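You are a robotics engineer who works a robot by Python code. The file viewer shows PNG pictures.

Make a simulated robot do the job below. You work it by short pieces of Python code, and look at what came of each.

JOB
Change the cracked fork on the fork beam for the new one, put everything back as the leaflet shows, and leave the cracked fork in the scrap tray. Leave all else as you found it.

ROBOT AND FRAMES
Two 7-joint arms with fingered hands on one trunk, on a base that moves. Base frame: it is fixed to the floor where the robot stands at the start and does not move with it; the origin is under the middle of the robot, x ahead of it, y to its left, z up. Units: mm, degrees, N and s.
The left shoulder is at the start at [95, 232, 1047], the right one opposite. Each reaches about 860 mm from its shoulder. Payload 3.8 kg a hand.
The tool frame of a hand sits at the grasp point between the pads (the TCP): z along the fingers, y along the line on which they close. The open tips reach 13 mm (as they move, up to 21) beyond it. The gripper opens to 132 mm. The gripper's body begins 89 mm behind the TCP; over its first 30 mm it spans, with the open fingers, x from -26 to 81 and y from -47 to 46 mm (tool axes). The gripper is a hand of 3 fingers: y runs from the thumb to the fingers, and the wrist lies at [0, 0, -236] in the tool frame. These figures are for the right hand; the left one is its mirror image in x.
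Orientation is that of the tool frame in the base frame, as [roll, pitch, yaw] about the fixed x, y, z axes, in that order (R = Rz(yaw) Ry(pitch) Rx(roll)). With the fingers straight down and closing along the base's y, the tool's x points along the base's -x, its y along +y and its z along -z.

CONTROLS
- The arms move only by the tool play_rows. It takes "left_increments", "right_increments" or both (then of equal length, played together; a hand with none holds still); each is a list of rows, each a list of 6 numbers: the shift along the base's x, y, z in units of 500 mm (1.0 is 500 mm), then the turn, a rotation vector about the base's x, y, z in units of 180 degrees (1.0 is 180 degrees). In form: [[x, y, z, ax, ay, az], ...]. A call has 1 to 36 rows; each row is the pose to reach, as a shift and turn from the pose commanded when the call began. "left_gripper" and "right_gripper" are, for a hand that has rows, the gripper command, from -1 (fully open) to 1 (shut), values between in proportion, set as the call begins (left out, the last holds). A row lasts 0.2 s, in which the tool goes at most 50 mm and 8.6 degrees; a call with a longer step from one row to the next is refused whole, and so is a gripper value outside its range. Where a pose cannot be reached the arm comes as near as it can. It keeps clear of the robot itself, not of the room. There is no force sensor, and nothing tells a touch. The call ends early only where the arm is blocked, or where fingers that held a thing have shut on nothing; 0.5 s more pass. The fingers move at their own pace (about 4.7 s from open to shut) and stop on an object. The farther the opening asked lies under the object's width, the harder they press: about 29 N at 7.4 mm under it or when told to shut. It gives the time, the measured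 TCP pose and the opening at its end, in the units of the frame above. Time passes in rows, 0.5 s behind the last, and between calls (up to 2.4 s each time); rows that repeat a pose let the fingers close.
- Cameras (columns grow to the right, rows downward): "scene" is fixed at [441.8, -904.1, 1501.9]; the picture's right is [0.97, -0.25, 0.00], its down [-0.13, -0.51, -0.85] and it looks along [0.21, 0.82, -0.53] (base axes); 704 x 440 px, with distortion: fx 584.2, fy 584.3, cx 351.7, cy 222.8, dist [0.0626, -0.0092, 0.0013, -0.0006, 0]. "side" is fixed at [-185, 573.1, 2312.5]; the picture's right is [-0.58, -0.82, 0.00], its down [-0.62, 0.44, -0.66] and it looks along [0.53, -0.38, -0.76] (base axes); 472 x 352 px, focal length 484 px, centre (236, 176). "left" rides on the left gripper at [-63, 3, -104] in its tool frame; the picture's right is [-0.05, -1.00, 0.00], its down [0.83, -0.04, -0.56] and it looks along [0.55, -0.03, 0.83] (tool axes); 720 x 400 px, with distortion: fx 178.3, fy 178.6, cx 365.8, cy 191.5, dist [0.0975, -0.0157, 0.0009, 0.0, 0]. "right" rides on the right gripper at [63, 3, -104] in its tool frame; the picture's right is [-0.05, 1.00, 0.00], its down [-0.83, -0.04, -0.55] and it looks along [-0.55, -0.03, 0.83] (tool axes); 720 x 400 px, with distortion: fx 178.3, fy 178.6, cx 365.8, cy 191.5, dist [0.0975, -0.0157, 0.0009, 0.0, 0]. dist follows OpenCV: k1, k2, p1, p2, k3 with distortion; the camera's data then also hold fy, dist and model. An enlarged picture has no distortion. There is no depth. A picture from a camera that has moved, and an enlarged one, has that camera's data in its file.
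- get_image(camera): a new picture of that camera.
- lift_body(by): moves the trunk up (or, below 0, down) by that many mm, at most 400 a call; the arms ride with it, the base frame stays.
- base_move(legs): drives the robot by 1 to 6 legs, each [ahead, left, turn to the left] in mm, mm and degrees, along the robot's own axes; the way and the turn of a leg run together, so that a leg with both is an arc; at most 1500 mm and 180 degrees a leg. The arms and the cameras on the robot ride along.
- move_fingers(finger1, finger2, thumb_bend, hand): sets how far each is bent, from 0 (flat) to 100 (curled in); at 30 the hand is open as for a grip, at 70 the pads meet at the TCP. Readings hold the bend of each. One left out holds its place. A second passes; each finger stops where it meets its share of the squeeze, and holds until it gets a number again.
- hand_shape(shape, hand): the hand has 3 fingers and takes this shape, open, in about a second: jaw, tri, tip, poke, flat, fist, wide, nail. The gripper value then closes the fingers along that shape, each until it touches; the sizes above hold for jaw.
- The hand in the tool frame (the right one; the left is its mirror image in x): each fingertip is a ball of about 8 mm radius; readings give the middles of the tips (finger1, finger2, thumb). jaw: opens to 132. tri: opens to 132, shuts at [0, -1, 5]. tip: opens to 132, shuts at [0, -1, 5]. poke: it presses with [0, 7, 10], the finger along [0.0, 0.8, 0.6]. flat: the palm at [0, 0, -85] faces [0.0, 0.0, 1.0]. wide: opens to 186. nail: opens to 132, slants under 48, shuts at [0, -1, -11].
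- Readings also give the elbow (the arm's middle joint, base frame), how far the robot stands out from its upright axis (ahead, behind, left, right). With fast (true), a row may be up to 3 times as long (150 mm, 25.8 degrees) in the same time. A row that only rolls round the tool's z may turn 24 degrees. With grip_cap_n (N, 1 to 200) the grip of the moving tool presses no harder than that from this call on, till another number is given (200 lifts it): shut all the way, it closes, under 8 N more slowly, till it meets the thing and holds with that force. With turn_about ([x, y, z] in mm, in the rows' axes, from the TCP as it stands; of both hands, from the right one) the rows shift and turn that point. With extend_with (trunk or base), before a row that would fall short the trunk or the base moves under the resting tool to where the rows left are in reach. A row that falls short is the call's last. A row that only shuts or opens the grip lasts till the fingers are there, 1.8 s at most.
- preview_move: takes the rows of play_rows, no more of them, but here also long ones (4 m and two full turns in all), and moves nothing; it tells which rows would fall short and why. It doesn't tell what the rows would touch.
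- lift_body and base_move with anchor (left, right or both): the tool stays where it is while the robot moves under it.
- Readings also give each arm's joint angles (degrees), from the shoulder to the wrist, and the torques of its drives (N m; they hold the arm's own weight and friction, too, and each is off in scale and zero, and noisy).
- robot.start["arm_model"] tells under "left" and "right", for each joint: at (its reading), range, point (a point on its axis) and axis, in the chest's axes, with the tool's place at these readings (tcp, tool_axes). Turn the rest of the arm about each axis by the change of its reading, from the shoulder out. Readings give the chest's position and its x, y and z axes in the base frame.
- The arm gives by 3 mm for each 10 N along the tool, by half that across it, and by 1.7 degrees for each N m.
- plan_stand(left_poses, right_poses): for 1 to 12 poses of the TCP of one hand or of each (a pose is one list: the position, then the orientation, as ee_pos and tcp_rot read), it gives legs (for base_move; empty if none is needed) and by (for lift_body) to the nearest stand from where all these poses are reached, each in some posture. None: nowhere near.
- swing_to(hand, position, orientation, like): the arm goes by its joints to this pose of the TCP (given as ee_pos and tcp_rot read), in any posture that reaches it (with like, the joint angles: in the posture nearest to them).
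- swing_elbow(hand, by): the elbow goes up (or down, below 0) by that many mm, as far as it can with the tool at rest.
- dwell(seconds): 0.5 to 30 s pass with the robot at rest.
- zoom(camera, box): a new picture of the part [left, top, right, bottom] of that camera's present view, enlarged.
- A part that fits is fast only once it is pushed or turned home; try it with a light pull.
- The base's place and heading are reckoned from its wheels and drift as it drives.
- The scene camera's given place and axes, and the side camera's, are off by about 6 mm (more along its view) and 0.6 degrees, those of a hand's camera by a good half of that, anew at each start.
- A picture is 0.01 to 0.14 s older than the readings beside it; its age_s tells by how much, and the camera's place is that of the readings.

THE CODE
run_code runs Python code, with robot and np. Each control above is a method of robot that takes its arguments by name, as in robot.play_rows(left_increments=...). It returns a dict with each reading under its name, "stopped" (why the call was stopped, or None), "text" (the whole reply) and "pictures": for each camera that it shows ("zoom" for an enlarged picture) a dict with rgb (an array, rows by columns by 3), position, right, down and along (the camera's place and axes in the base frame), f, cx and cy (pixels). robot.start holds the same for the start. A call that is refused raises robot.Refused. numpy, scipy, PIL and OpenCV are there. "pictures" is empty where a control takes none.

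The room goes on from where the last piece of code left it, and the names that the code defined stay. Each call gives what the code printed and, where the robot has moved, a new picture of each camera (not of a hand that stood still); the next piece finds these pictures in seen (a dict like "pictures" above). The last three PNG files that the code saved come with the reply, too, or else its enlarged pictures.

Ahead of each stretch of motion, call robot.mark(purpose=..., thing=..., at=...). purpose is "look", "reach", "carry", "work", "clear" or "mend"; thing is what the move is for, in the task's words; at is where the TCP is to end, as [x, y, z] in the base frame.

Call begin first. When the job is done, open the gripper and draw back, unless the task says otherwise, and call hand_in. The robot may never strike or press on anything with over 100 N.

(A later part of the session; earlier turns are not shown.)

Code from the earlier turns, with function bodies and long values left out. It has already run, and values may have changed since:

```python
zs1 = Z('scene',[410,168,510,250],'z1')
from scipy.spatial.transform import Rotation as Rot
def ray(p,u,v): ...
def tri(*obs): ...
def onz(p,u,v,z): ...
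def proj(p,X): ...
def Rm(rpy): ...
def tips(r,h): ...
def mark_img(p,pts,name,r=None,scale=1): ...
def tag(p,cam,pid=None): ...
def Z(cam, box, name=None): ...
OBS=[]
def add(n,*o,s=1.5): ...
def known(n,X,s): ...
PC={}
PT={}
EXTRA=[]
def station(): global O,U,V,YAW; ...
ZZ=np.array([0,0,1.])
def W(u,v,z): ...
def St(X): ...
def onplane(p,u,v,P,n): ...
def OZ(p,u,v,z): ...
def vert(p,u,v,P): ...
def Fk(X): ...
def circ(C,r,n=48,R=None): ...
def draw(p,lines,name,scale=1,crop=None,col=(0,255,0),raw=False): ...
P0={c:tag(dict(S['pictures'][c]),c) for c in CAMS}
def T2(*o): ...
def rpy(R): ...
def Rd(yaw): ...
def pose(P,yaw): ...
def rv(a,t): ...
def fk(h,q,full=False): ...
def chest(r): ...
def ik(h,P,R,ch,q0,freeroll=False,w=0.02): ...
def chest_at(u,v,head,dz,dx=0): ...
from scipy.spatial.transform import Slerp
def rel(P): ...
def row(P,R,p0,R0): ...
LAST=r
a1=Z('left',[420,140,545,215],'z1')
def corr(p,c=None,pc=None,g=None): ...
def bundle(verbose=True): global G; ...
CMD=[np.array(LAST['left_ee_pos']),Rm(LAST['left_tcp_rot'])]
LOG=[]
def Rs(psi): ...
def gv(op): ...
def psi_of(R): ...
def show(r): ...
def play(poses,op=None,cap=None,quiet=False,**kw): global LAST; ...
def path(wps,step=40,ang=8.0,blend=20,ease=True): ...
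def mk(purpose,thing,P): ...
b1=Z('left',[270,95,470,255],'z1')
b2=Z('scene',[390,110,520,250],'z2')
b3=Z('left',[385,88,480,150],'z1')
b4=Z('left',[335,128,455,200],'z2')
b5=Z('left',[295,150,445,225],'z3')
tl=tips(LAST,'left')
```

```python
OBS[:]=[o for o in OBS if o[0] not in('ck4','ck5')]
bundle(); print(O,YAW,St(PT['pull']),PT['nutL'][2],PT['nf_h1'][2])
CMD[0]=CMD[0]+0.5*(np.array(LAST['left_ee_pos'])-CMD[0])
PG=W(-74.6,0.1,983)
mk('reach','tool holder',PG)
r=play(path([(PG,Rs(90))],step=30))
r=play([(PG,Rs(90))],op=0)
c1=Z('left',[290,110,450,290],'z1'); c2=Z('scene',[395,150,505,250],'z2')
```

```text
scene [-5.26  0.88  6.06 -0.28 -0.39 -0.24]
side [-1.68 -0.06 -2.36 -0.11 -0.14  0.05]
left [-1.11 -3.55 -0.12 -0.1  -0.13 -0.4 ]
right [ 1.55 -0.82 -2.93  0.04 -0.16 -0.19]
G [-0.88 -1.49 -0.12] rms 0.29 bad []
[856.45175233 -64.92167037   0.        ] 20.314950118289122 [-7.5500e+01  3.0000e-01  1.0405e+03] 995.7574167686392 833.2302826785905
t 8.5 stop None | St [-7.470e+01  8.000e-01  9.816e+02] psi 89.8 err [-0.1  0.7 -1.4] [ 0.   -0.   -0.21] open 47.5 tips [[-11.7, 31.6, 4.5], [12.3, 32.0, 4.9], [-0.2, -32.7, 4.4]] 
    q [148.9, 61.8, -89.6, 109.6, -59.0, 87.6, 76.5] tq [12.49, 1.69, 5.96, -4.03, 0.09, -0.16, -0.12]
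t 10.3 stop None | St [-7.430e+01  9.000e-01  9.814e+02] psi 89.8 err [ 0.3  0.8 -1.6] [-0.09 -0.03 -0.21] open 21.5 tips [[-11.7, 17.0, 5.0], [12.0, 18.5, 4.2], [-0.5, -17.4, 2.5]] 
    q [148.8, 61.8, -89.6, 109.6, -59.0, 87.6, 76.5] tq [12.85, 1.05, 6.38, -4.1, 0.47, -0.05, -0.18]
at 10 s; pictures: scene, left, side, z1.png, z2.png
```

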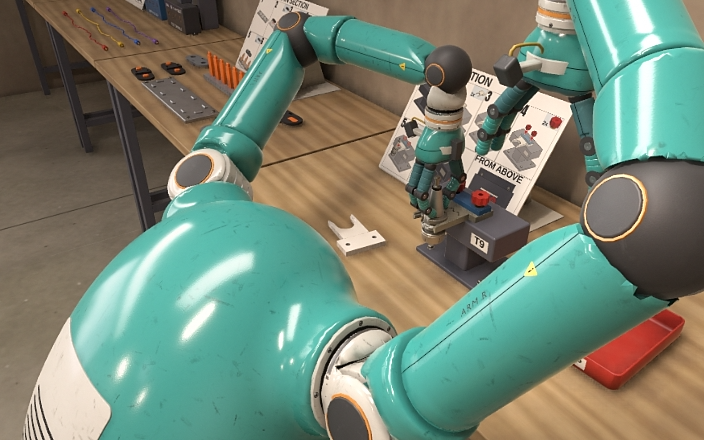

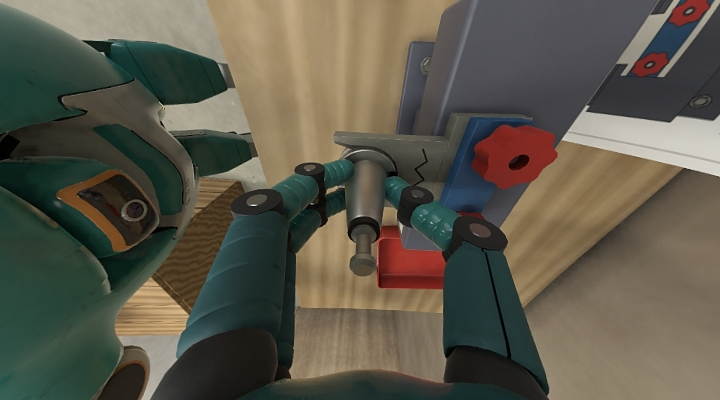

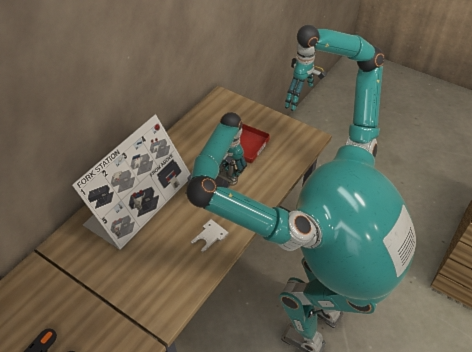

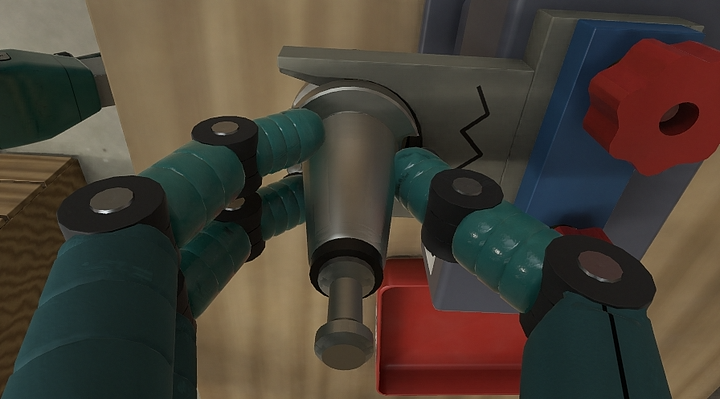

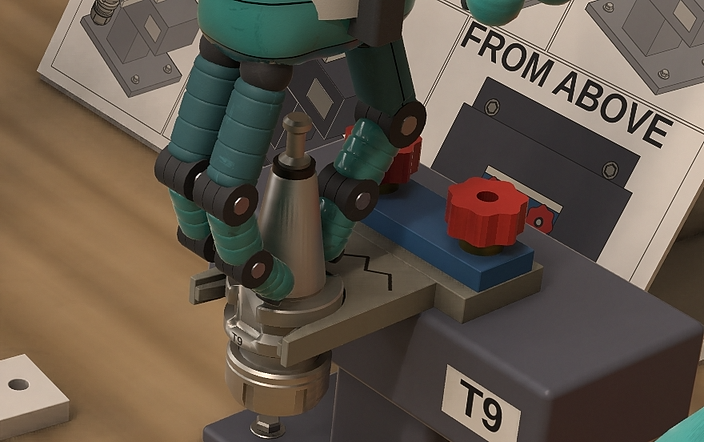

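```python
def holder_lines(C,R=np.eye(3)):
    # C: point on the axis at the groove; heights relative to the groove (z 958)
    return [circ(np.array(C)+R@[0,0,z-958],r_,R=R) for z,r_ in [(1040.5,4),(1018,8.7),(969,15.9),(967,23),(947.5,23),(918,20.5)]]
mk('work','tool holder',W(-125,0,984))
r=play(path([(W(-88,0.1,984),Rs(90))],step=3.5))
c1=Z('left',[290,110,450,290]); c2=Z('scene',[395,150,505,250])
L=holder_lines(W(-75.5-13.4,0.3,958)); draw(c1,L,'z1'); draw(c2,L,'z2')
```

```text
t 12.3 stop None | St [-8.620e+01  9.000e-01  9.824e+02] psi 89.8 err [ 1.8  0.8 -1.6] [-0.09 -0.03 -0.21] open 21.5 tips [[-11.7, 17.0, 5.0], [12.0, 18.5, 4.2], [-0.5, -17.4, 2.5]] 
    q [149.3, 62.4, -89.1, 112.0, -58.4, 87.3, 78.4] tq [14.83, 1.47, 7.52, -5.29, 0.24, -0.01, -0.21]
at 12 s; pictures: scene, left, side, z1.png, z2.png
```

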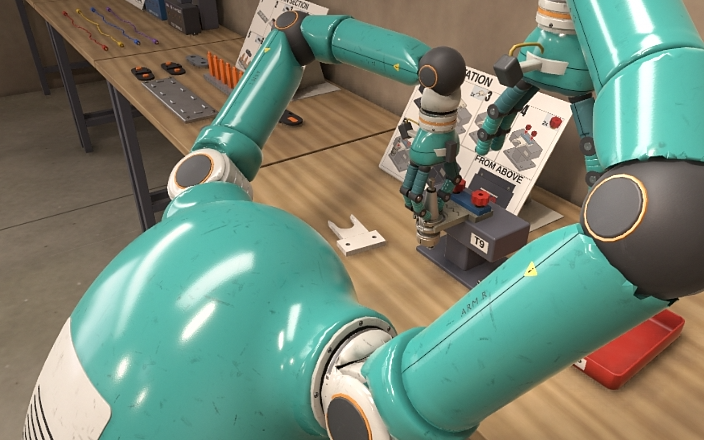

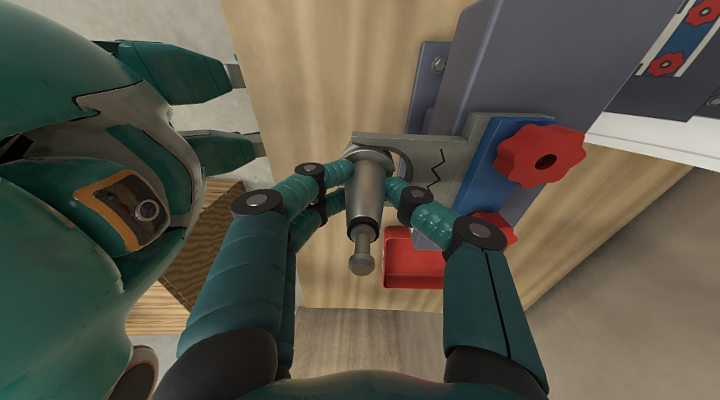

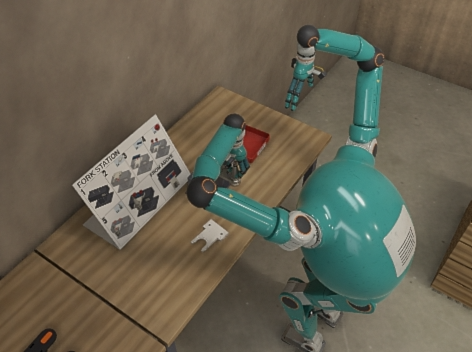

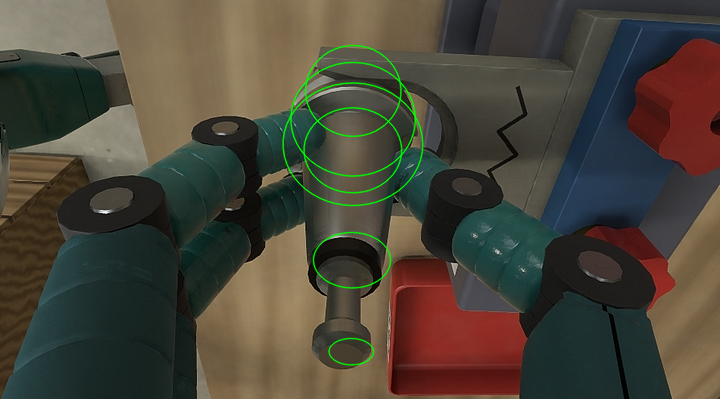

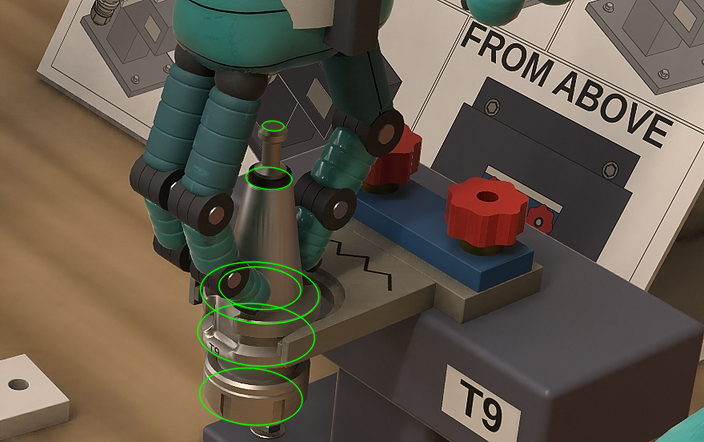

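```python
ZT=822.2
def chain(*segs):
    """segs: (wps, kwargs) played as one list of rows"""
    keep=list(CMD); out=[]
    for wps,kw in segs:
        out+=path(wps,**kw); CMD[0],CMD[1]=out[-1]
    CMD[0],CMD[1]=keep; return out
HP=W(-165,0,886.8)
mk('carry','tool holder',HP)
r=play(chain(([(W(-112,0.1,984),Rs(90))],dict(step=8,ease=False)),([(W(-165,0,984),Rs(90)),(W(-165,0,896),Rs(90))],dict(step=25,blend=18)),([(HP,Rs(90))],dict(step=4,ease=False))))
c1=Z('left',[290,110,450,290]); uv=proj(corr(P0['scene']),W(-165,0,880))[0]; c2=Z('scene',[uv[0]-55,uv[1]-50,uv[0]+55,uv[1]+45])
L=holder_lines(W(-165.9,0.3,ZT+40)); draw(c1,L,'z1'); draw(c2,L,'z2')
```

```text
t 15.3 stop None | St [-1.644e+02  6.000e-01  8.865e+02] psi 89.8 err [ 0.6  0.6 -0.3] [-0.09 -0.03 -0.21] open 21.5 tips [[-11.9, 17.2, 4.0], [12.0, 18.5, 4.2], [-0.5, -17.4, 2.5]] 
    q [141.9, 62.4, -89.4, 133.6, -68.9, 75.9, 97.1] tq [10.66, 0.72, 5.0, -3.36, 0.42, -0.19, -0.22]
at 15 s; pictures: scene, left, side, z1.png, z2.png
```

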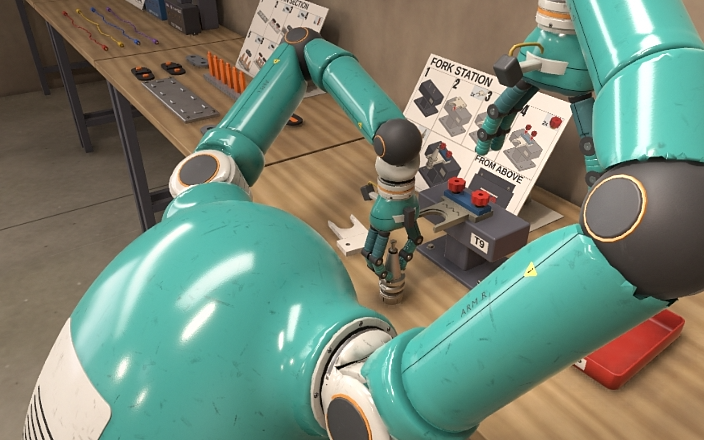

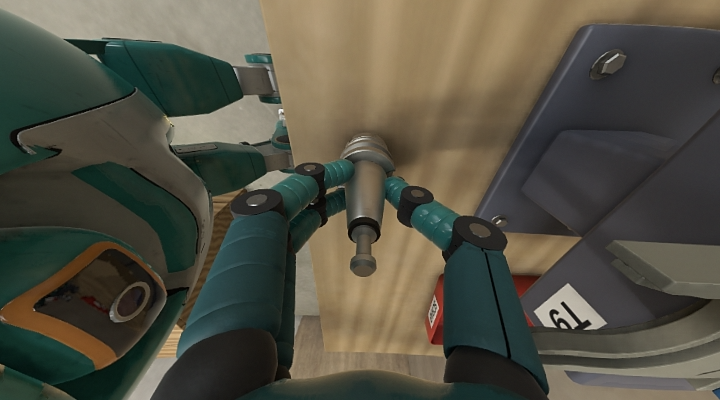

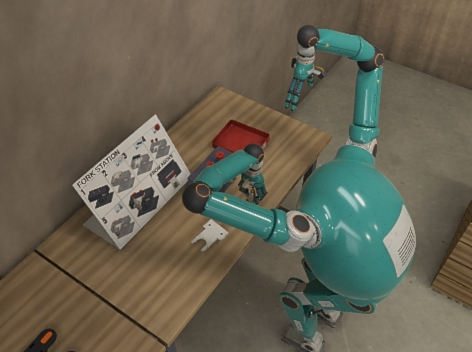

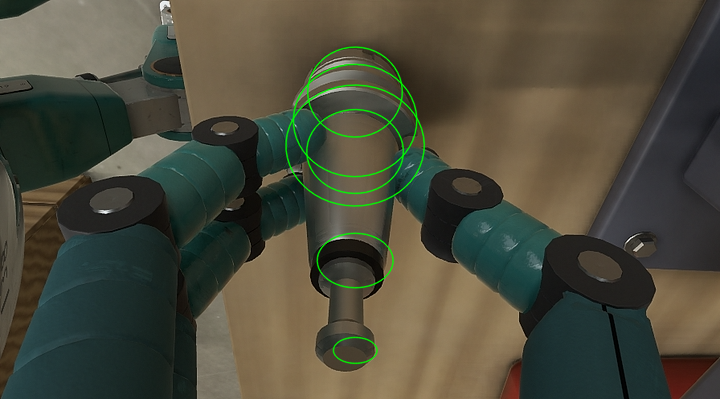

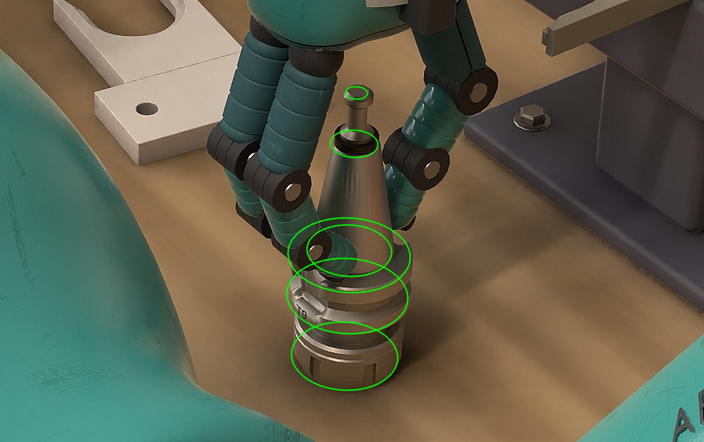

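```python
def tool_pt(p,rd,u,v,axis,val):
    P=np.array(rd['left_ee_pos']);R=Rm(rd['left_tcp_rot'])
    return ((onplane(p,u,v,P+R[:,axis]*val,R[:,axis])-P)@R).round(1)
rd=LOG[0][2]
for w in(8,9.5):
    print(w,'thumb',tool_pt(b1,rd,531,248,0,-w),tool_pt(b1,rd,679,349,0,-w-1),'f1',tool_pt(b1,rd,150,180,0,-12-w),tool_pt(b1,rd,24,269,0,-13-w))
    print(w,'thumb',tool_pt(c1,LAST,467,186,0,-w),tool_pt(c1,LAST,601,265,0,-w-1),'f1',tool_pt(c1,LAST,224,128,0,-12-w),tool_pt(c1,LAST,112,200,0,-13-w))
for n,p,uvs in[('nutL',b3,[(590,182),(555,96),(447,312),(535,275),(385,277)]),('nutR',b4,[(650,252),(623,201),(558,198),(501,240),(623,303)])]:
    for u,v in uvs:
        d=OZ(p,u,v,995.8)-PT[n]; print(n,round(np.linalg.norm(d),1),round((np.degrees(np.arctan2(d@V,d@U))+25)%(360/7)-25,1),end=' | ')
    print()
d1=Z('scene',[365,225,430,285],'z1')
```

```text
8 thumb [ -8.  -40.2 -14.9] [ -9.  -55.7 -45.5] f1 [-20.   44.  -14.2] [-21.   50.6 -46.6]
8 thumb [ -8.  -27.6 -14.7] [ -9.  -48.6 -42.7] f1 [-20.   35.1 -12.5] [-21.   46.4 -44.6]
9.5 thumb [ -9.5 -39.1 -17.2] [-10.5 -54.1 -46.9] f1 [-21.5  42.7 -17. ] [-22.5  49.  -48.4]
9.5 thumb [ -9.5 -26.7 -16.9] [-10.5 -47.2 -44.3] f1 [-21.5  34.2 -15.4] [-22.5  45.1 -46.5]
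nutL 15.9 13.7 | nutL 15.9 14.6 | nutL 16.0 14.6 | nutL 15.4 12.6 | nutL 15.3 21.6 | 
nutR 15.8 15.0 | nutR 16.3 14.8 | nutR 16.1 10.1 | nutR 16.2 7.5 | nutR 15.6 20.2 |
at 15 s; pictures: z1.png
```

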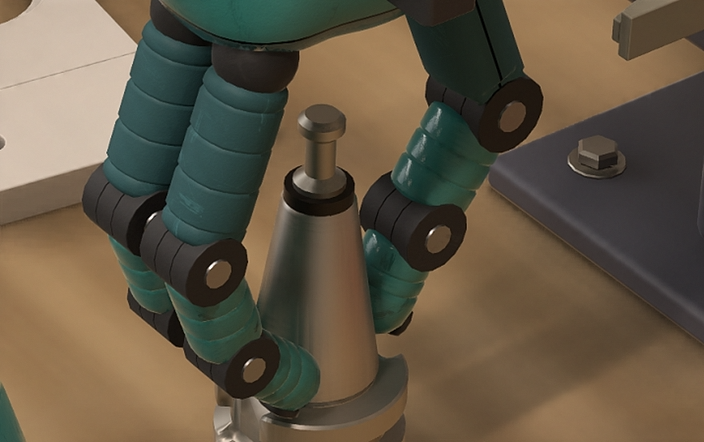

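```python
mk('clear','tool holder',W(-165,0,975))
r=play([(HP,Rs(90))],op=36)
mk('reach','left red nut',W(0,30,994.5))
ps=path([(W(-165,0,965),Rs(50)),(W(-150,3,1005),Rs(20)),(W(-30,24,1030),Rs(-85)),(W(0,29.6,1022),Rs(-127))],step=35,ang=8.4,blend=30)
print(len(ps)); r=play(ps)
e1=Z('left',[290,110,450,215]); e2=Z('scene',[420,140,510,220])
L=[circ([*PT[n][:2],995.8],r_) for n in('nutL','nutR') for r_ in(4.2,16)]
draw(e1,L,'z1'); mark_img(corr(e2),tips(LAST,'left'),'z2',8)
```

```text
t 17.0 stop None | St [-1.651e+02  6.000e-01  8.861e+02] psi 89.8 err [-0.1  0.6 -0.7] [-0.09 -0.03 -0.21] open 37.3 tips [[-11.9, 26.1, 4.9], [12.0, 25.7, 5.0], [-0.4, -27.0, 3.8]] 
    q [141.7, 62.3, -89.5, 133.8, -69.1, 75.7, 97.3] tq [11.27, 1.25, 5.27, -3.31, 0.08, -0.14, -0.15]
27
t 22.8 stop None | St [-2.0000e-01  3.0300e+01  1.0212e+03] psi -127.3 err [-0.2  0.7 -0.8] [ 0.    0.   -0.31] open 37.3 tips [[-11.9, 26.1, 4.9], [12.0, 25.7, 5.0], [-0.4, -27.0, 3.8]] 
    q [136.0, 58.4, -71.3, 90.5, -68.4, 105.4, -151.1] tq [14.55, 2.16, 6.61, -3.38, 0.21, -0.01, -0.18]
at 23 s; pictures: scene, left, side, z1.png, z2.png
```

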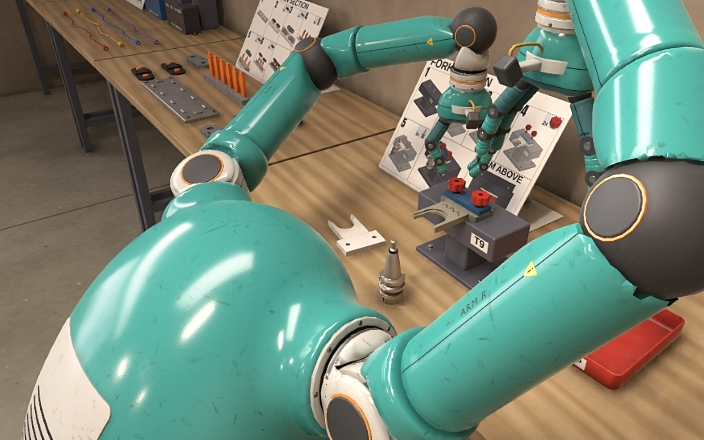

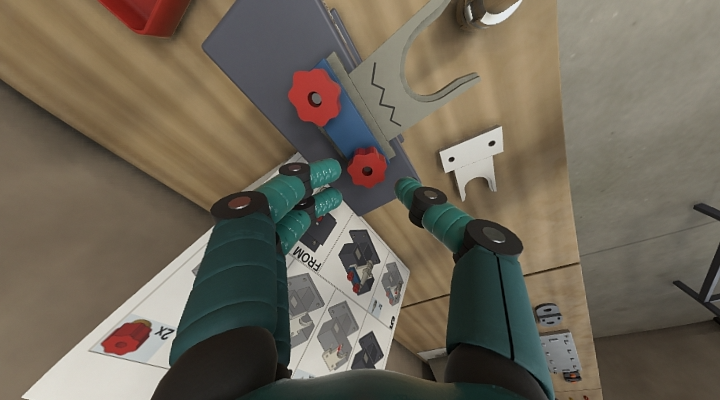

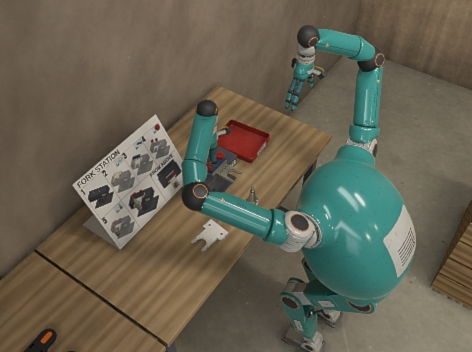

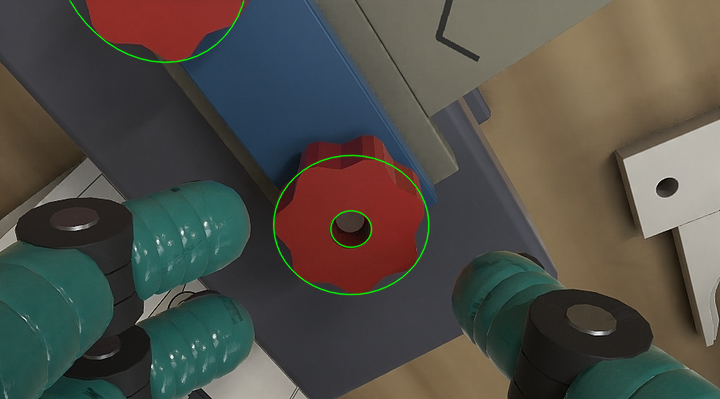

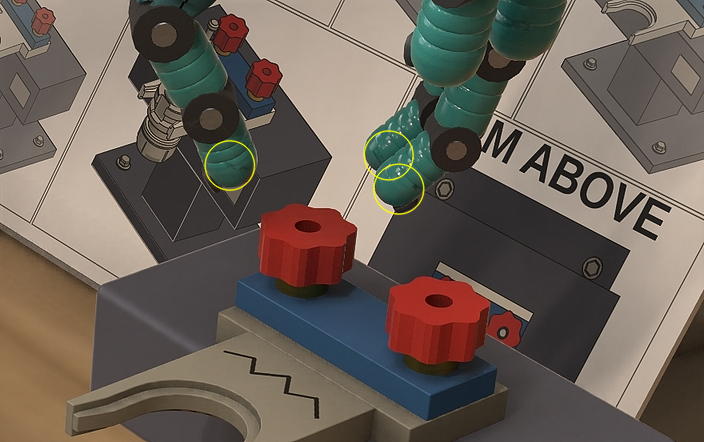

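```python
e3=Z('left',[280,60,400,135],'z3')
add('nutL',(e1,351,229)); add('ofFL',(e1,457,170),s=2.5); add('nf_h2',(e1,667,187))
print(proj(corr(e3),PT['nutR']))
CMD[0]=CMD[0]+0.1*U+0.65*V-0.8*ZZ; CMD[1]=Rs(-127.2)
A0,A1=-127,181.6
def roll(P,a,b,dz=0,first=None,stp=23.8):
    n=int(np.ceil(abs(b-a)/stp)); return [(P+ZZ*dz*(k/n),Rs(a+(b-a)*k/n)) for k in range(1,n+1)]
PN=W(0,29.9,993.5)
r=play(path([(PN,Rs(A0))],step=14))
mk('work','left red nut',PN)
r=play([(PN,Rs(A0))],op=0)
f1=Z('left',[310,140,430,230],'z1')
r=play([(PN,Rs(A0+8)),(PN,Rs(A0+20))]+roll(PN,A0+20,A0+103))
f2=Z('left',[310,140,430,230],'z2')
```

```text
[[217.14623006 203.56878174]]
t 23.7 stop None | St [-2.000e-01  2.990e+01  9.933e+02] psi -126.7 err [-0.2  0.  -0.2] [-0.    0.    0.29] open 37.3 tips [[-11.9, 26.1, 4.9], [12.0, 25.7, 5.0], [-0.4, -27.0, 3.8]] 
    q [133.1, 59.0, -71.7, 93.8, -70.1, 102.6, -149.4] tq [14.8, 3.06, 6.49, -3.02, 0.18, -0.13, -0.14]
t 25.4 stop None | St [-2.000e-01  2.990e+01  9.933e+02] psi -126.8 err [-0.2  0.  -0.2] [0.   0.   0.19] open 24.1 tips [[-11.3, 17.6, 4.1], [12.1, 18.4, 5.1], [-0.5, -21.3, 3.8]] 
    q [133.1, 59.0, -71.7, 93.8, -70.1, 102.6, -149.5] tq [14.97, 3.15, 6.72, -3.18, 0.23, -0.08, -0.14]
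t 27.0 stop None | St [-2.000e-01  2.990e+01  9.937e+02] psi -23.9 err [-0.2  0.   0.2] [0.21 0.09 0.08] open 23.3 tips [[-11.3, 17.6, 4.1], [12.1, 18.4, 5.1], [-0.5, -21.3, 3.8]] 
    q [140.7, 60.2, -82.9, 93.6, -65.2, 96.9, -49.1] tq [14.8, 2.3, 6.45, -3.38, 0.3, -0.18, -0.13]
at 27 s; pictures: scene, left, side, z3.png, z1.png, z2.png
```

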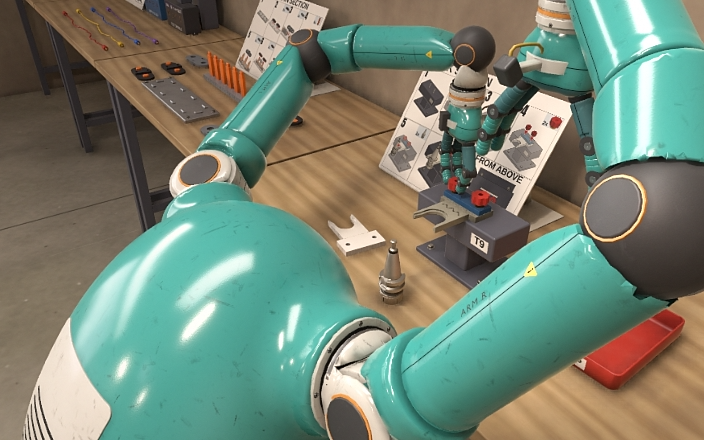

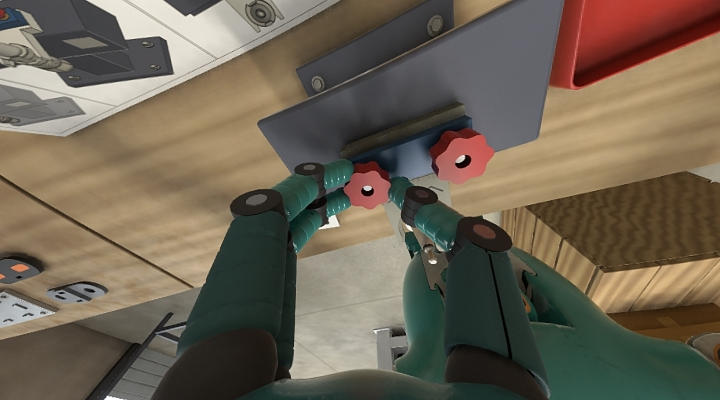

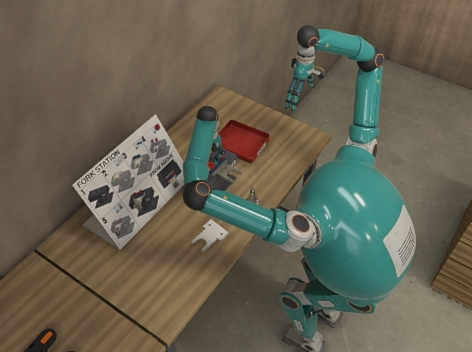

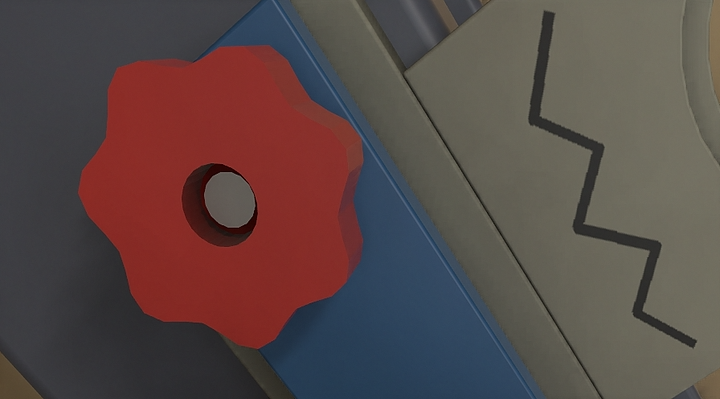

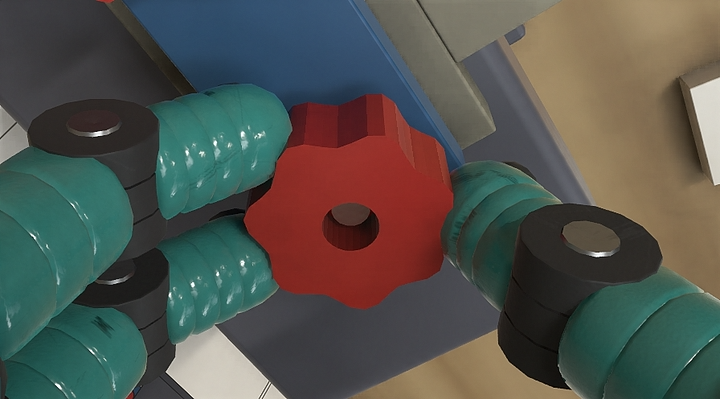

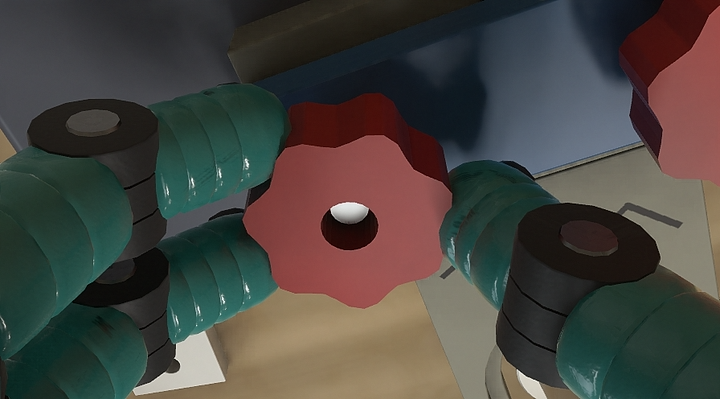

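```python
add('nutR',(e3,220,205))
r=play(roll(PN,A0+103,A1+4))
f3=Z('left',[310,140,430,230],'z1')
g1=Z('scene',[440,165,500,208])
draw(g1,[circ([*PT['nutL'][:2],z],r_) for z,r_ in[(995.8,4.2),(973.8,9)]],'z2',2)
```

```text
t 29.3 stop None | St [  1.3  29.6 993.3] psi -174.2 err [ 1.3 -0.3 -0.2] [ 0.04 -0.09  0.19] open 23.8 tips [[-11.3, 17.6, 4.1], [12.4, 17.4, 5.2], [0.2, -22.5, 4.3]] 
    q [156.6, 59.4, -106.3, 93.7, -54.5, 85.1, 153.9] tq [13.51, 0.87, 5.81, -4.51, 0.44, -0.02, -0.18]
at 29 s; pictures: scene, left, side, z1.png, z2.png
```

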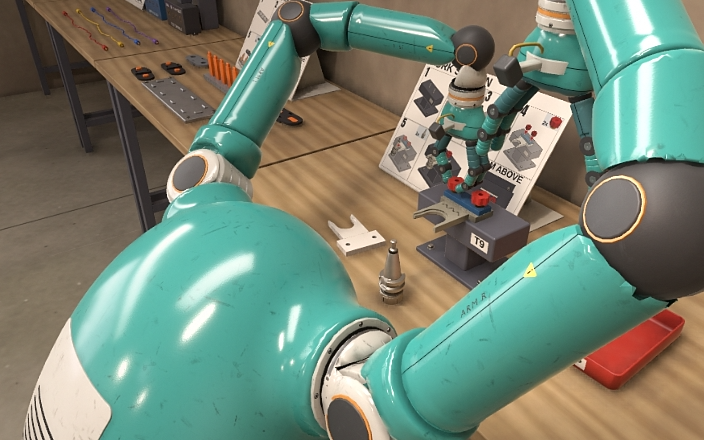

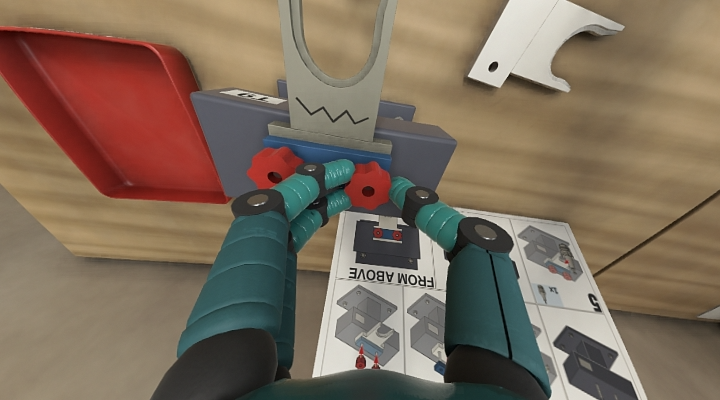

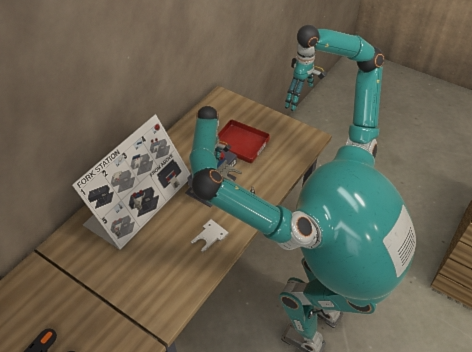

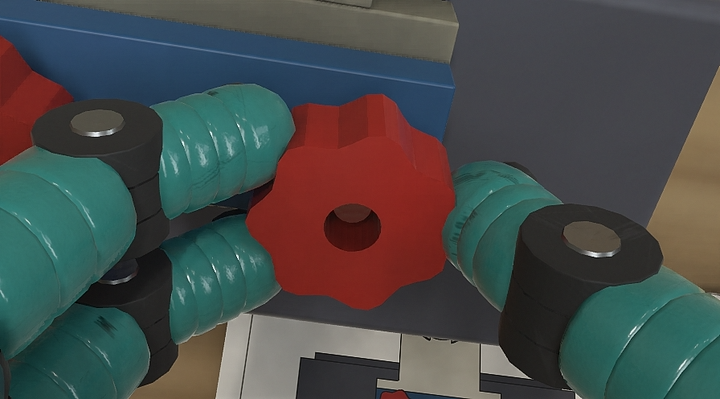

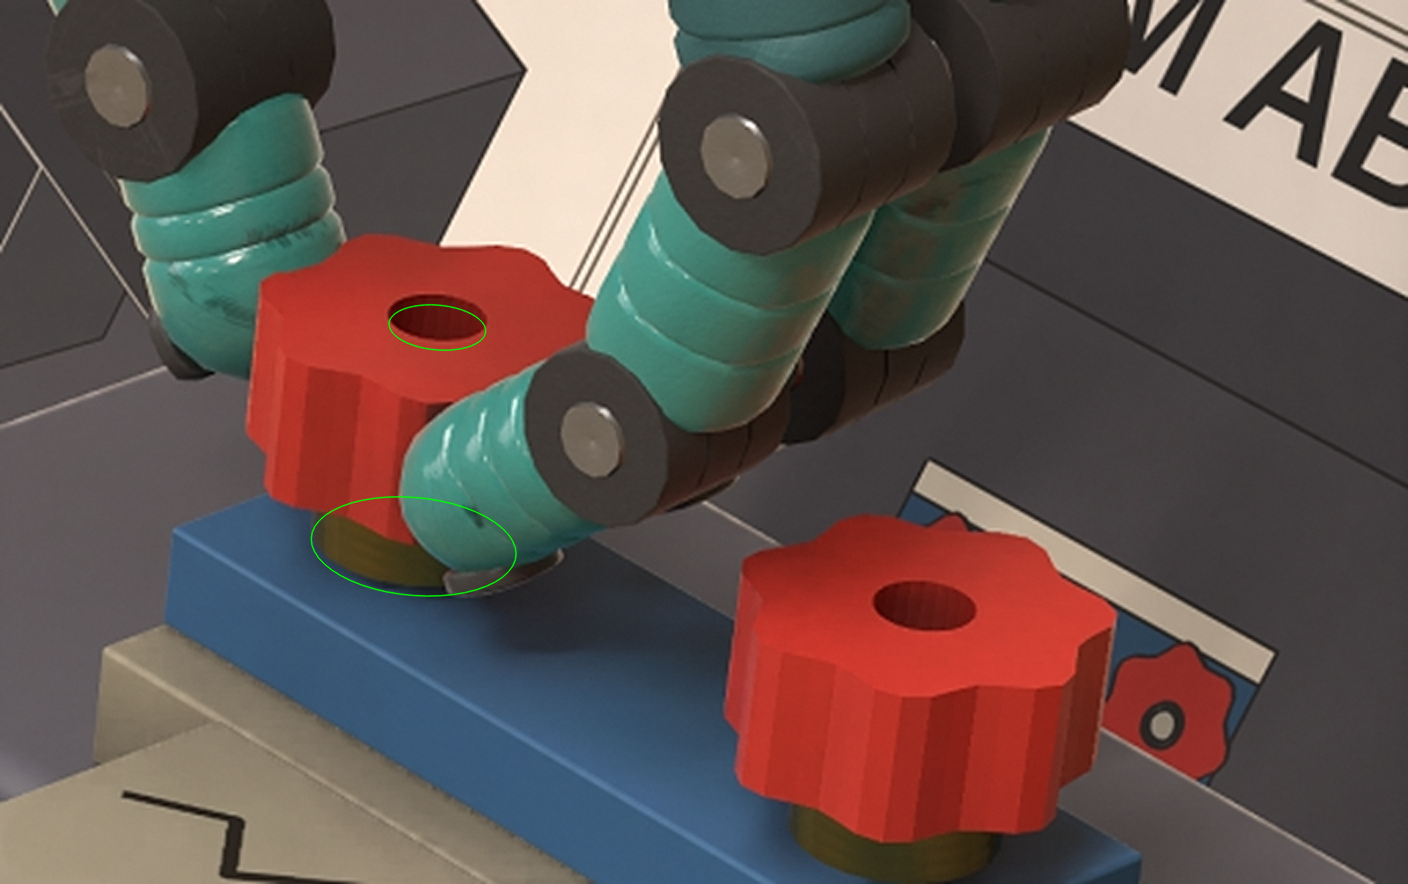

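```python
Z('left',[525,315,600,370],'z1'); Z('left',[335,340,410,378],'z2'); Z('scene',[412,74,450,104],'z3')
bundle(); print(O,YAW,PT['nutL'][2])
```

```text
scene [-6.04  1.44  6.32 -0.24 -0.35 -0.23]
side [-1.7  -0.2  -2.59 -0.11 -0.15  0.12]
left [-1.23 -3.28 -0.41 -0.02 -0.13 -0.4 ]
right [ 1.53 -0.97 -2.81  0.02 -0.15 -0.15]
G [-1.01 -1.19 -0.14] rms 0.29 bad []
[856.43732188 -64.84744695   0.        ] 20.23430720378236 995.8219763156011
at 29 s; pictures: z1.png, z2.png, z3.png
```

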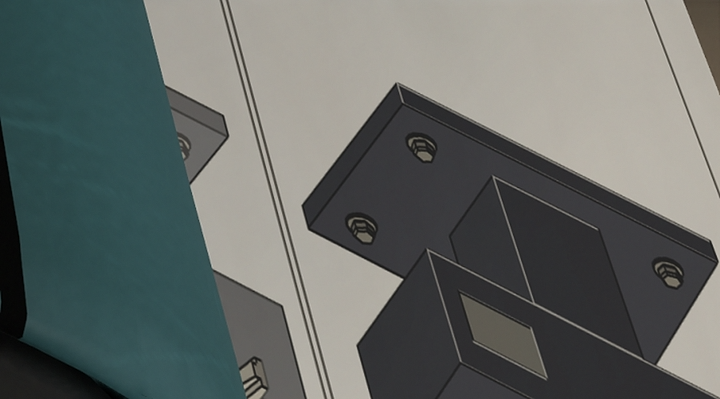

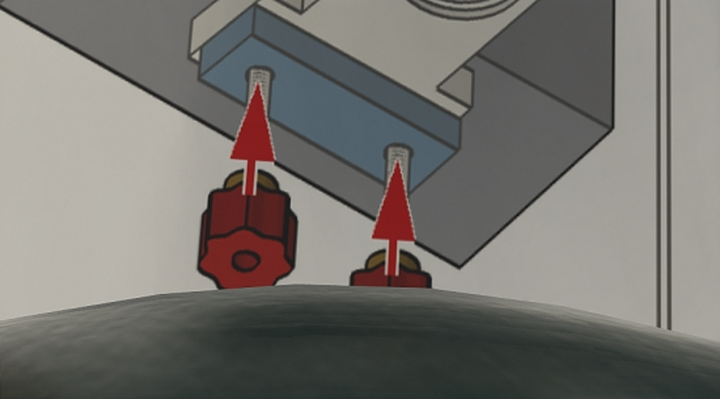

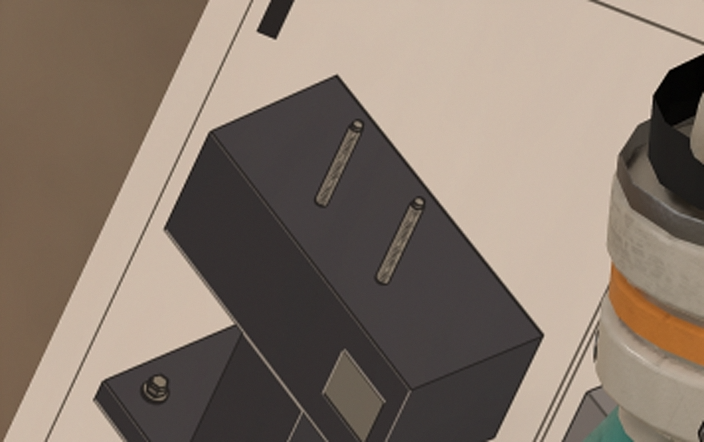

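```python
from scipy.ndimage import map_coordinates
def samp(p,q,X,ch=0):
    uv=proj(q,X); return map_coordinates(p['rgb'][...,ch].astype(float),[uv[:,1],uv[:,0]],order=1,mode='nearest')
def nut_z(C,zr=(994,1016),name=None):
    uv=proj(corr(P0['scene']),[C[0],C[1],np.mean(zr)-8])[0]
    p=Z('scene',[uv[0]-30,uv[1]-20,uv[0]+30,uv[1]+20]); q=corr(p)
    n=np.array(C)-q['position']; n[2]=0; n/=np.linalg.norm(n); s=np.array([n[1],-n[0],0])
    ci=np.r_[circ([0,0,0],3.6,24),circ([0,0,0],3.0,24)]; co=np.r_[circ([0,0,0],4.9,24),circ([0,0,0],5.5,24)]
    zz,ll=np.meshgrid(np.arange(zr[0],zr[1],.05),np.arange(-2.5,2.6,.1)); Cc=np.array([C[0],C[1],0])+zz.reshape(-1,1)*ZZ+ll.reshape(-1,1)*s
    sc=samp(p,q,(Cc[:,None]+co).reshape(-1,3)).reshape(len(Cc),-1).mean(1)-samp(p,q,(Cc[:,None]+ci).reshape(-1,3)).reshape(len(Cc),-1).mean(1)
    w=np.clip(sc-0.93*sc.max(),0,None); z=float((w*zz.ravel()).sum()/w.sum()); l=float((w*ll.ravel()).sum()/w.sum())
    if name: draw(p,[circ(np.array([C[0],C[1],z])+l*s,4.2)],name)
    return round(z,2),round(l,2),round(float(sc.max()))
NL,NR=W(0,29.9,0),W(0,-29.9,0)
print(nut_z(NL),nut_z(NR))
PN=CMD[0].copy()
r=play([(PN,CMD[1])],op=35)
try:
    r=play(roll(PN,A1+4,A0,dz=1.0)); print('roll with lift accepted')
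except robot.Refused as e:
    print('refused',e); r=play(roll(PN,A1+4,A0+7)+[(PN+ZZ,Rs(A0))])
```

```text
(996.79, -0.18, 89) (995.8, 0.09, 91)
t 30.6 stop None | St [  1.2  29.6 993.1] psi -174.3 err [ 1.3 -0.2 -0.4] [-0.   -0.22 -0.02] open 34.3 tips [[-12.2, 25.3, 4.6], [11.8, 26.0, 5.1], [-0.1, -26.0, 4.0]] 
    q [156.6, 59.4, -106.2, 93.8, -54.5, 85.1, 153.7] tq [14.0, 0.91, 5.84, -4.62, 0.17, -0.09, -0.17]
t 33.9 stop None | St [-3.000e-01  3.000e+01  9.943e+02] psi -127.2 err [-0.2  0.2 -0.2] [-0.03 -0.1  -0.23] open 34.6 tips [[-12.2, 25.3, 4.6], [11.8, 26.0, 5.1], [-0.1, -26.0, 4.0]] 
    q [132.6, 58.8, -70.1, 93.9, -70.6, 103.7, -149.4] tq [14.68, 3.12, 6.73, -2.89, 0.15, -0.08, -0.17]
roll with lift accepted
at 34 s; pictures: scene, left, side, 082_zoom.png, 083_zoom.png
```

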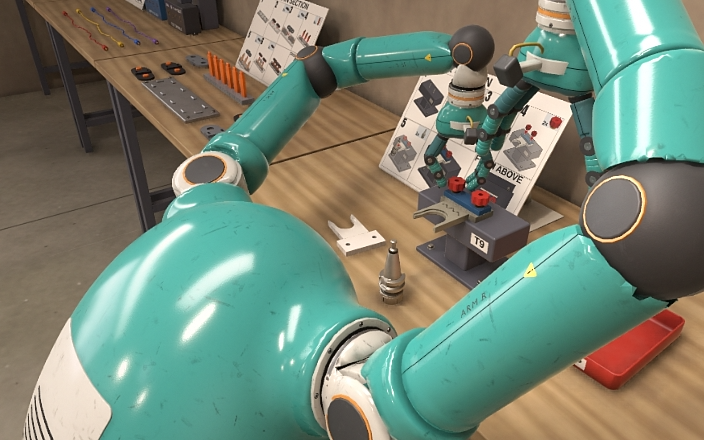

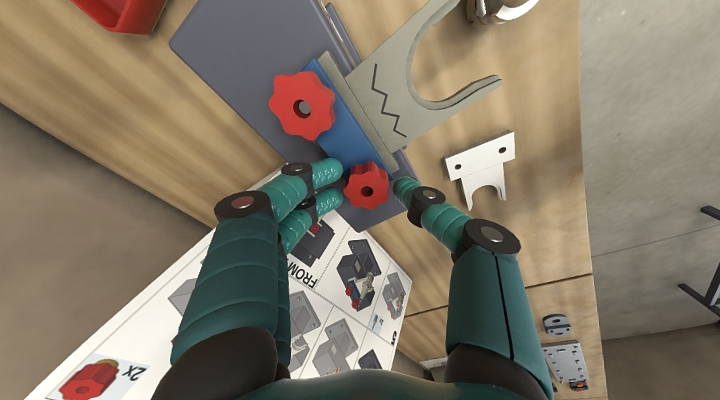

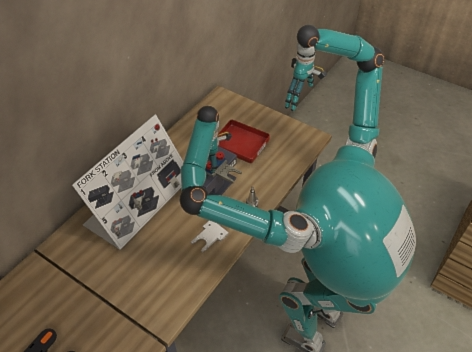

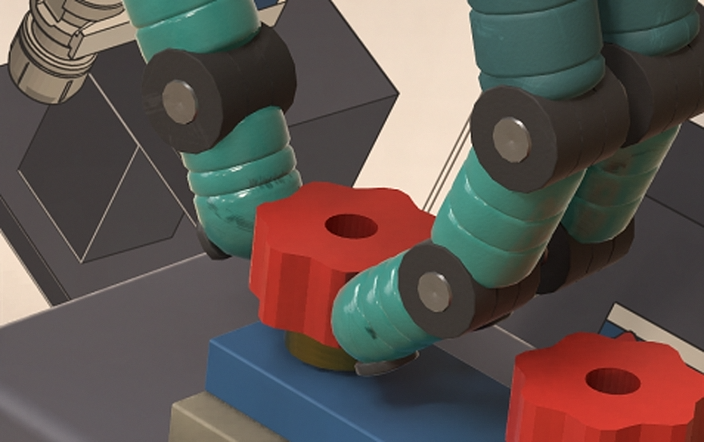

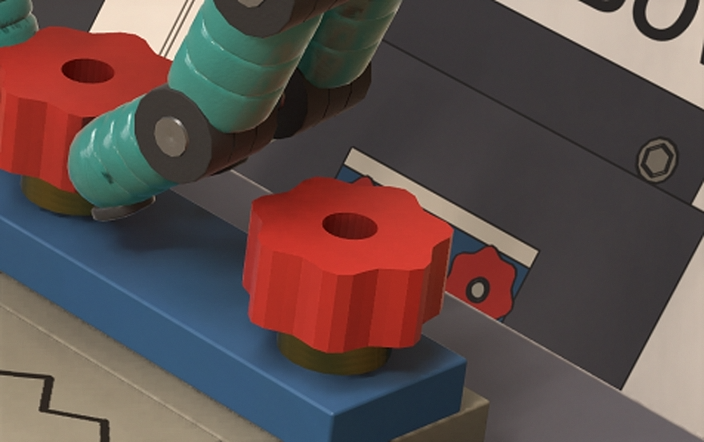

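```python
def lobe(C,z,name=None):
    """angle of the nut's lobes against the finger side of the hand (deg, CCW from above)"""
    p=Z('left',[310,140,430,230],name); q=corr(p); R=Rm(LAST['left_tcp_rot'])
    im=p['rgb'].astype(float); red=dict(p); red['rgb']=((im[...,0]>1.6*im[...,1])&(im[...,0]>1.5*im[...,2])).astype(float)[...,None]
    a=np.radians(np.arange(-193,13,2.)); a0=np.arctan2(R[1,1],R[0,1]); 
    sg=1 if np.cross(R[:,1],R[:,0])[2]<0 else -1
    a=a*sg; rr=np.arange(11,19,.1)
    X=np.array([C[0],C[1],z])+rr[None,:,None]*np.c_[np.cos(a+a0),np.sin(a+a0),0*a][:,None,:]
    rad=11+samp(red,q,X.reshape(-1,3)).reshape(len(a),-1).sum(1)*.1
    A=np.c_[np.ones_like(a),np.cos(a),np.sin(a),np.cos(7*a),np.sin(7*a)]; c=np.linalg.lstsq(A,rad,rcond=None)[0]
    return round(float(np.degrees(np.arctan2(c[4],c[3]))/7),1),round(float(np.hypot(c[3],c[4])),2)
print(nut_z(NL),lobe(NL,996.8,'z1'))
PN=CMD[0].copy()
r=play([(PN,CMD[1])]+roll(PN,A0,A1,dz=2.3),op=0)
print(nut_z(NL,name='z3'),lobe(NL,997.9,'z2'))
```

```text
(996.77, -0.16, 80) (2.6, 1.12)
t 37.9 stop None | St [ -1.   29.7 994.8] psi -178.0 err [-0.9 -0.1 -2. ] [-0.04  0.09  0.37] open 23.4 tips [[-11.5, 17.9, 3.9], [11.9, 18.4, 5.2], [-0.4, -20.0, 3.5]] 
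    q [155.4, 59.6, -104.6, 93.7, -55.2, 86.1, 150.5] tq [15.9, 0.0, 7.45, -5.19, 0.46, -0.92, -0.1]
(997.86, -0.19, 90) (-1.0, 1.19)
at 38 s; pictures: scene, left, side, z1.png, z3.png, z2.png
```

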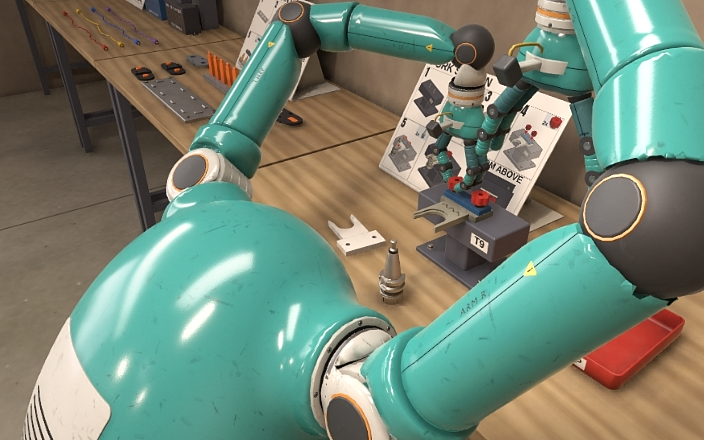

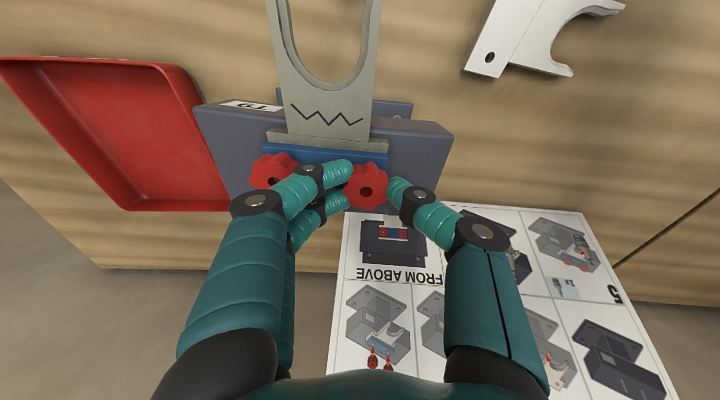

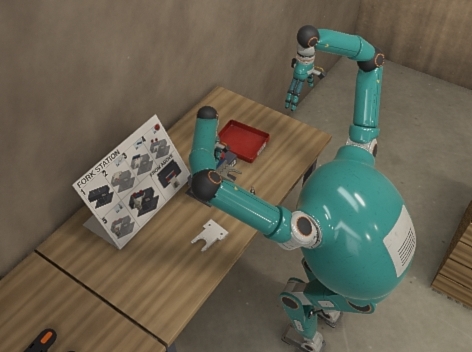

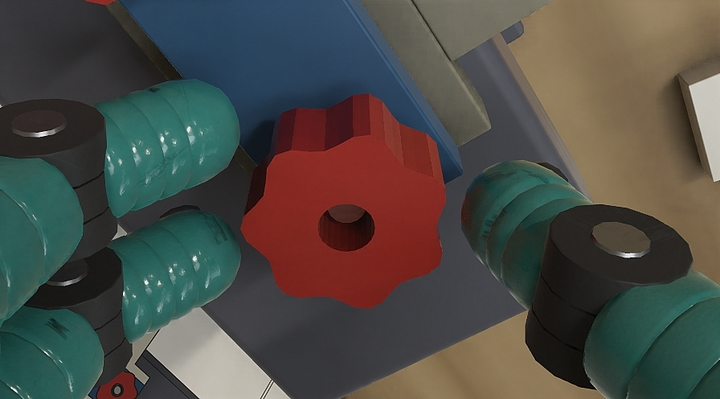

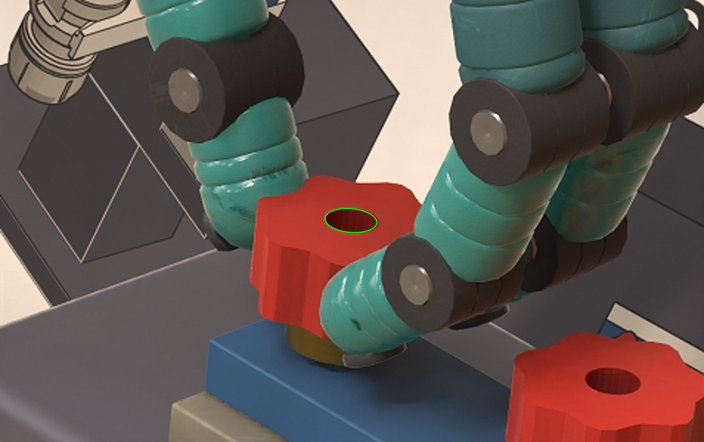

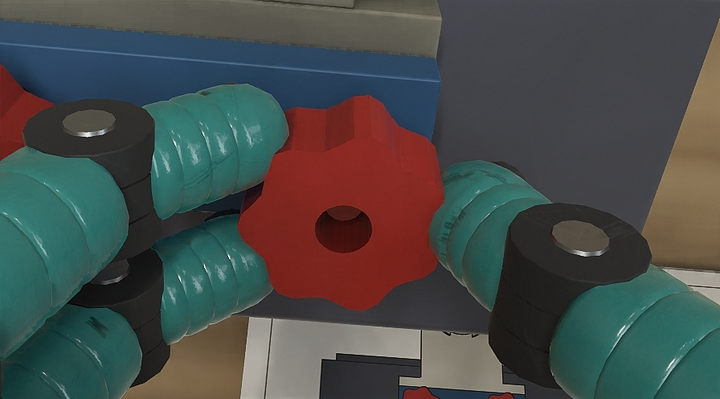

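```python
def unscrew(C,z,nmax,A0=A0,A1=A1):
    for k in range(nmax):
        P=CMD[0].copy()
        r=play([(P,CMD[1])]+roll(P,A1,A0,dz=(z-2.3)-P[2]),op=35,quiet=True)
        if r['stopped']: return z,'stopped'
        lb=lobe(C,z)
        P=CMD[0].copy()
        r=play([(P,CMD[1])]+roll(P,A0,A1,dz=2.3),op=0,quiet=True)
        m=nut_z(C,name='z3'); lb2=lobe(C,m[0],'z2')
        print(k,r['time'],m,'rise',round(m[0]-z,2),lb,lb2,r['left_opening'],'errz',round(r['left_ee_pos'][2]-CMD[0][2],1),r['left_joint torques'])
        d=m[0]-z; z=m[0]
        if r['stopped'] or abs(d-1.07)>.35: return z,'changed'
    return z,'more'
zL,st=unscrew(NL,997.86,4); print(zL,st)
```

```text
0 46.1 (998.93, -0.17, 89) rise 1.07 (0.5, 1.14) (-1.7, 1.2) 24.7 errz -1.8 [16.76, 1.16, 7.1, -6.3, -0.18, -0.59, -0.12]
1 54.1 (1000.01, -0.19, 91) rise 1.08 (-0.3, 1.13) (0.9, 1.22) 24.5 errz -1.4 [15.91, 1.12, 8.2, -5.52, 0.44, -0.82, -0.09]
2 62.3 (1002.81, 0.49, 88) rise 2.8 (1.9, 1.14) (-5.3, 1.06) 23.8 errz 1.0 [13.71, 0.2, 6.22, -4.97, 0.36, -0.21, -0.12]
1002.81 changed
at 62 s; pictures: scene, left, side, z3.png, z2.png
```

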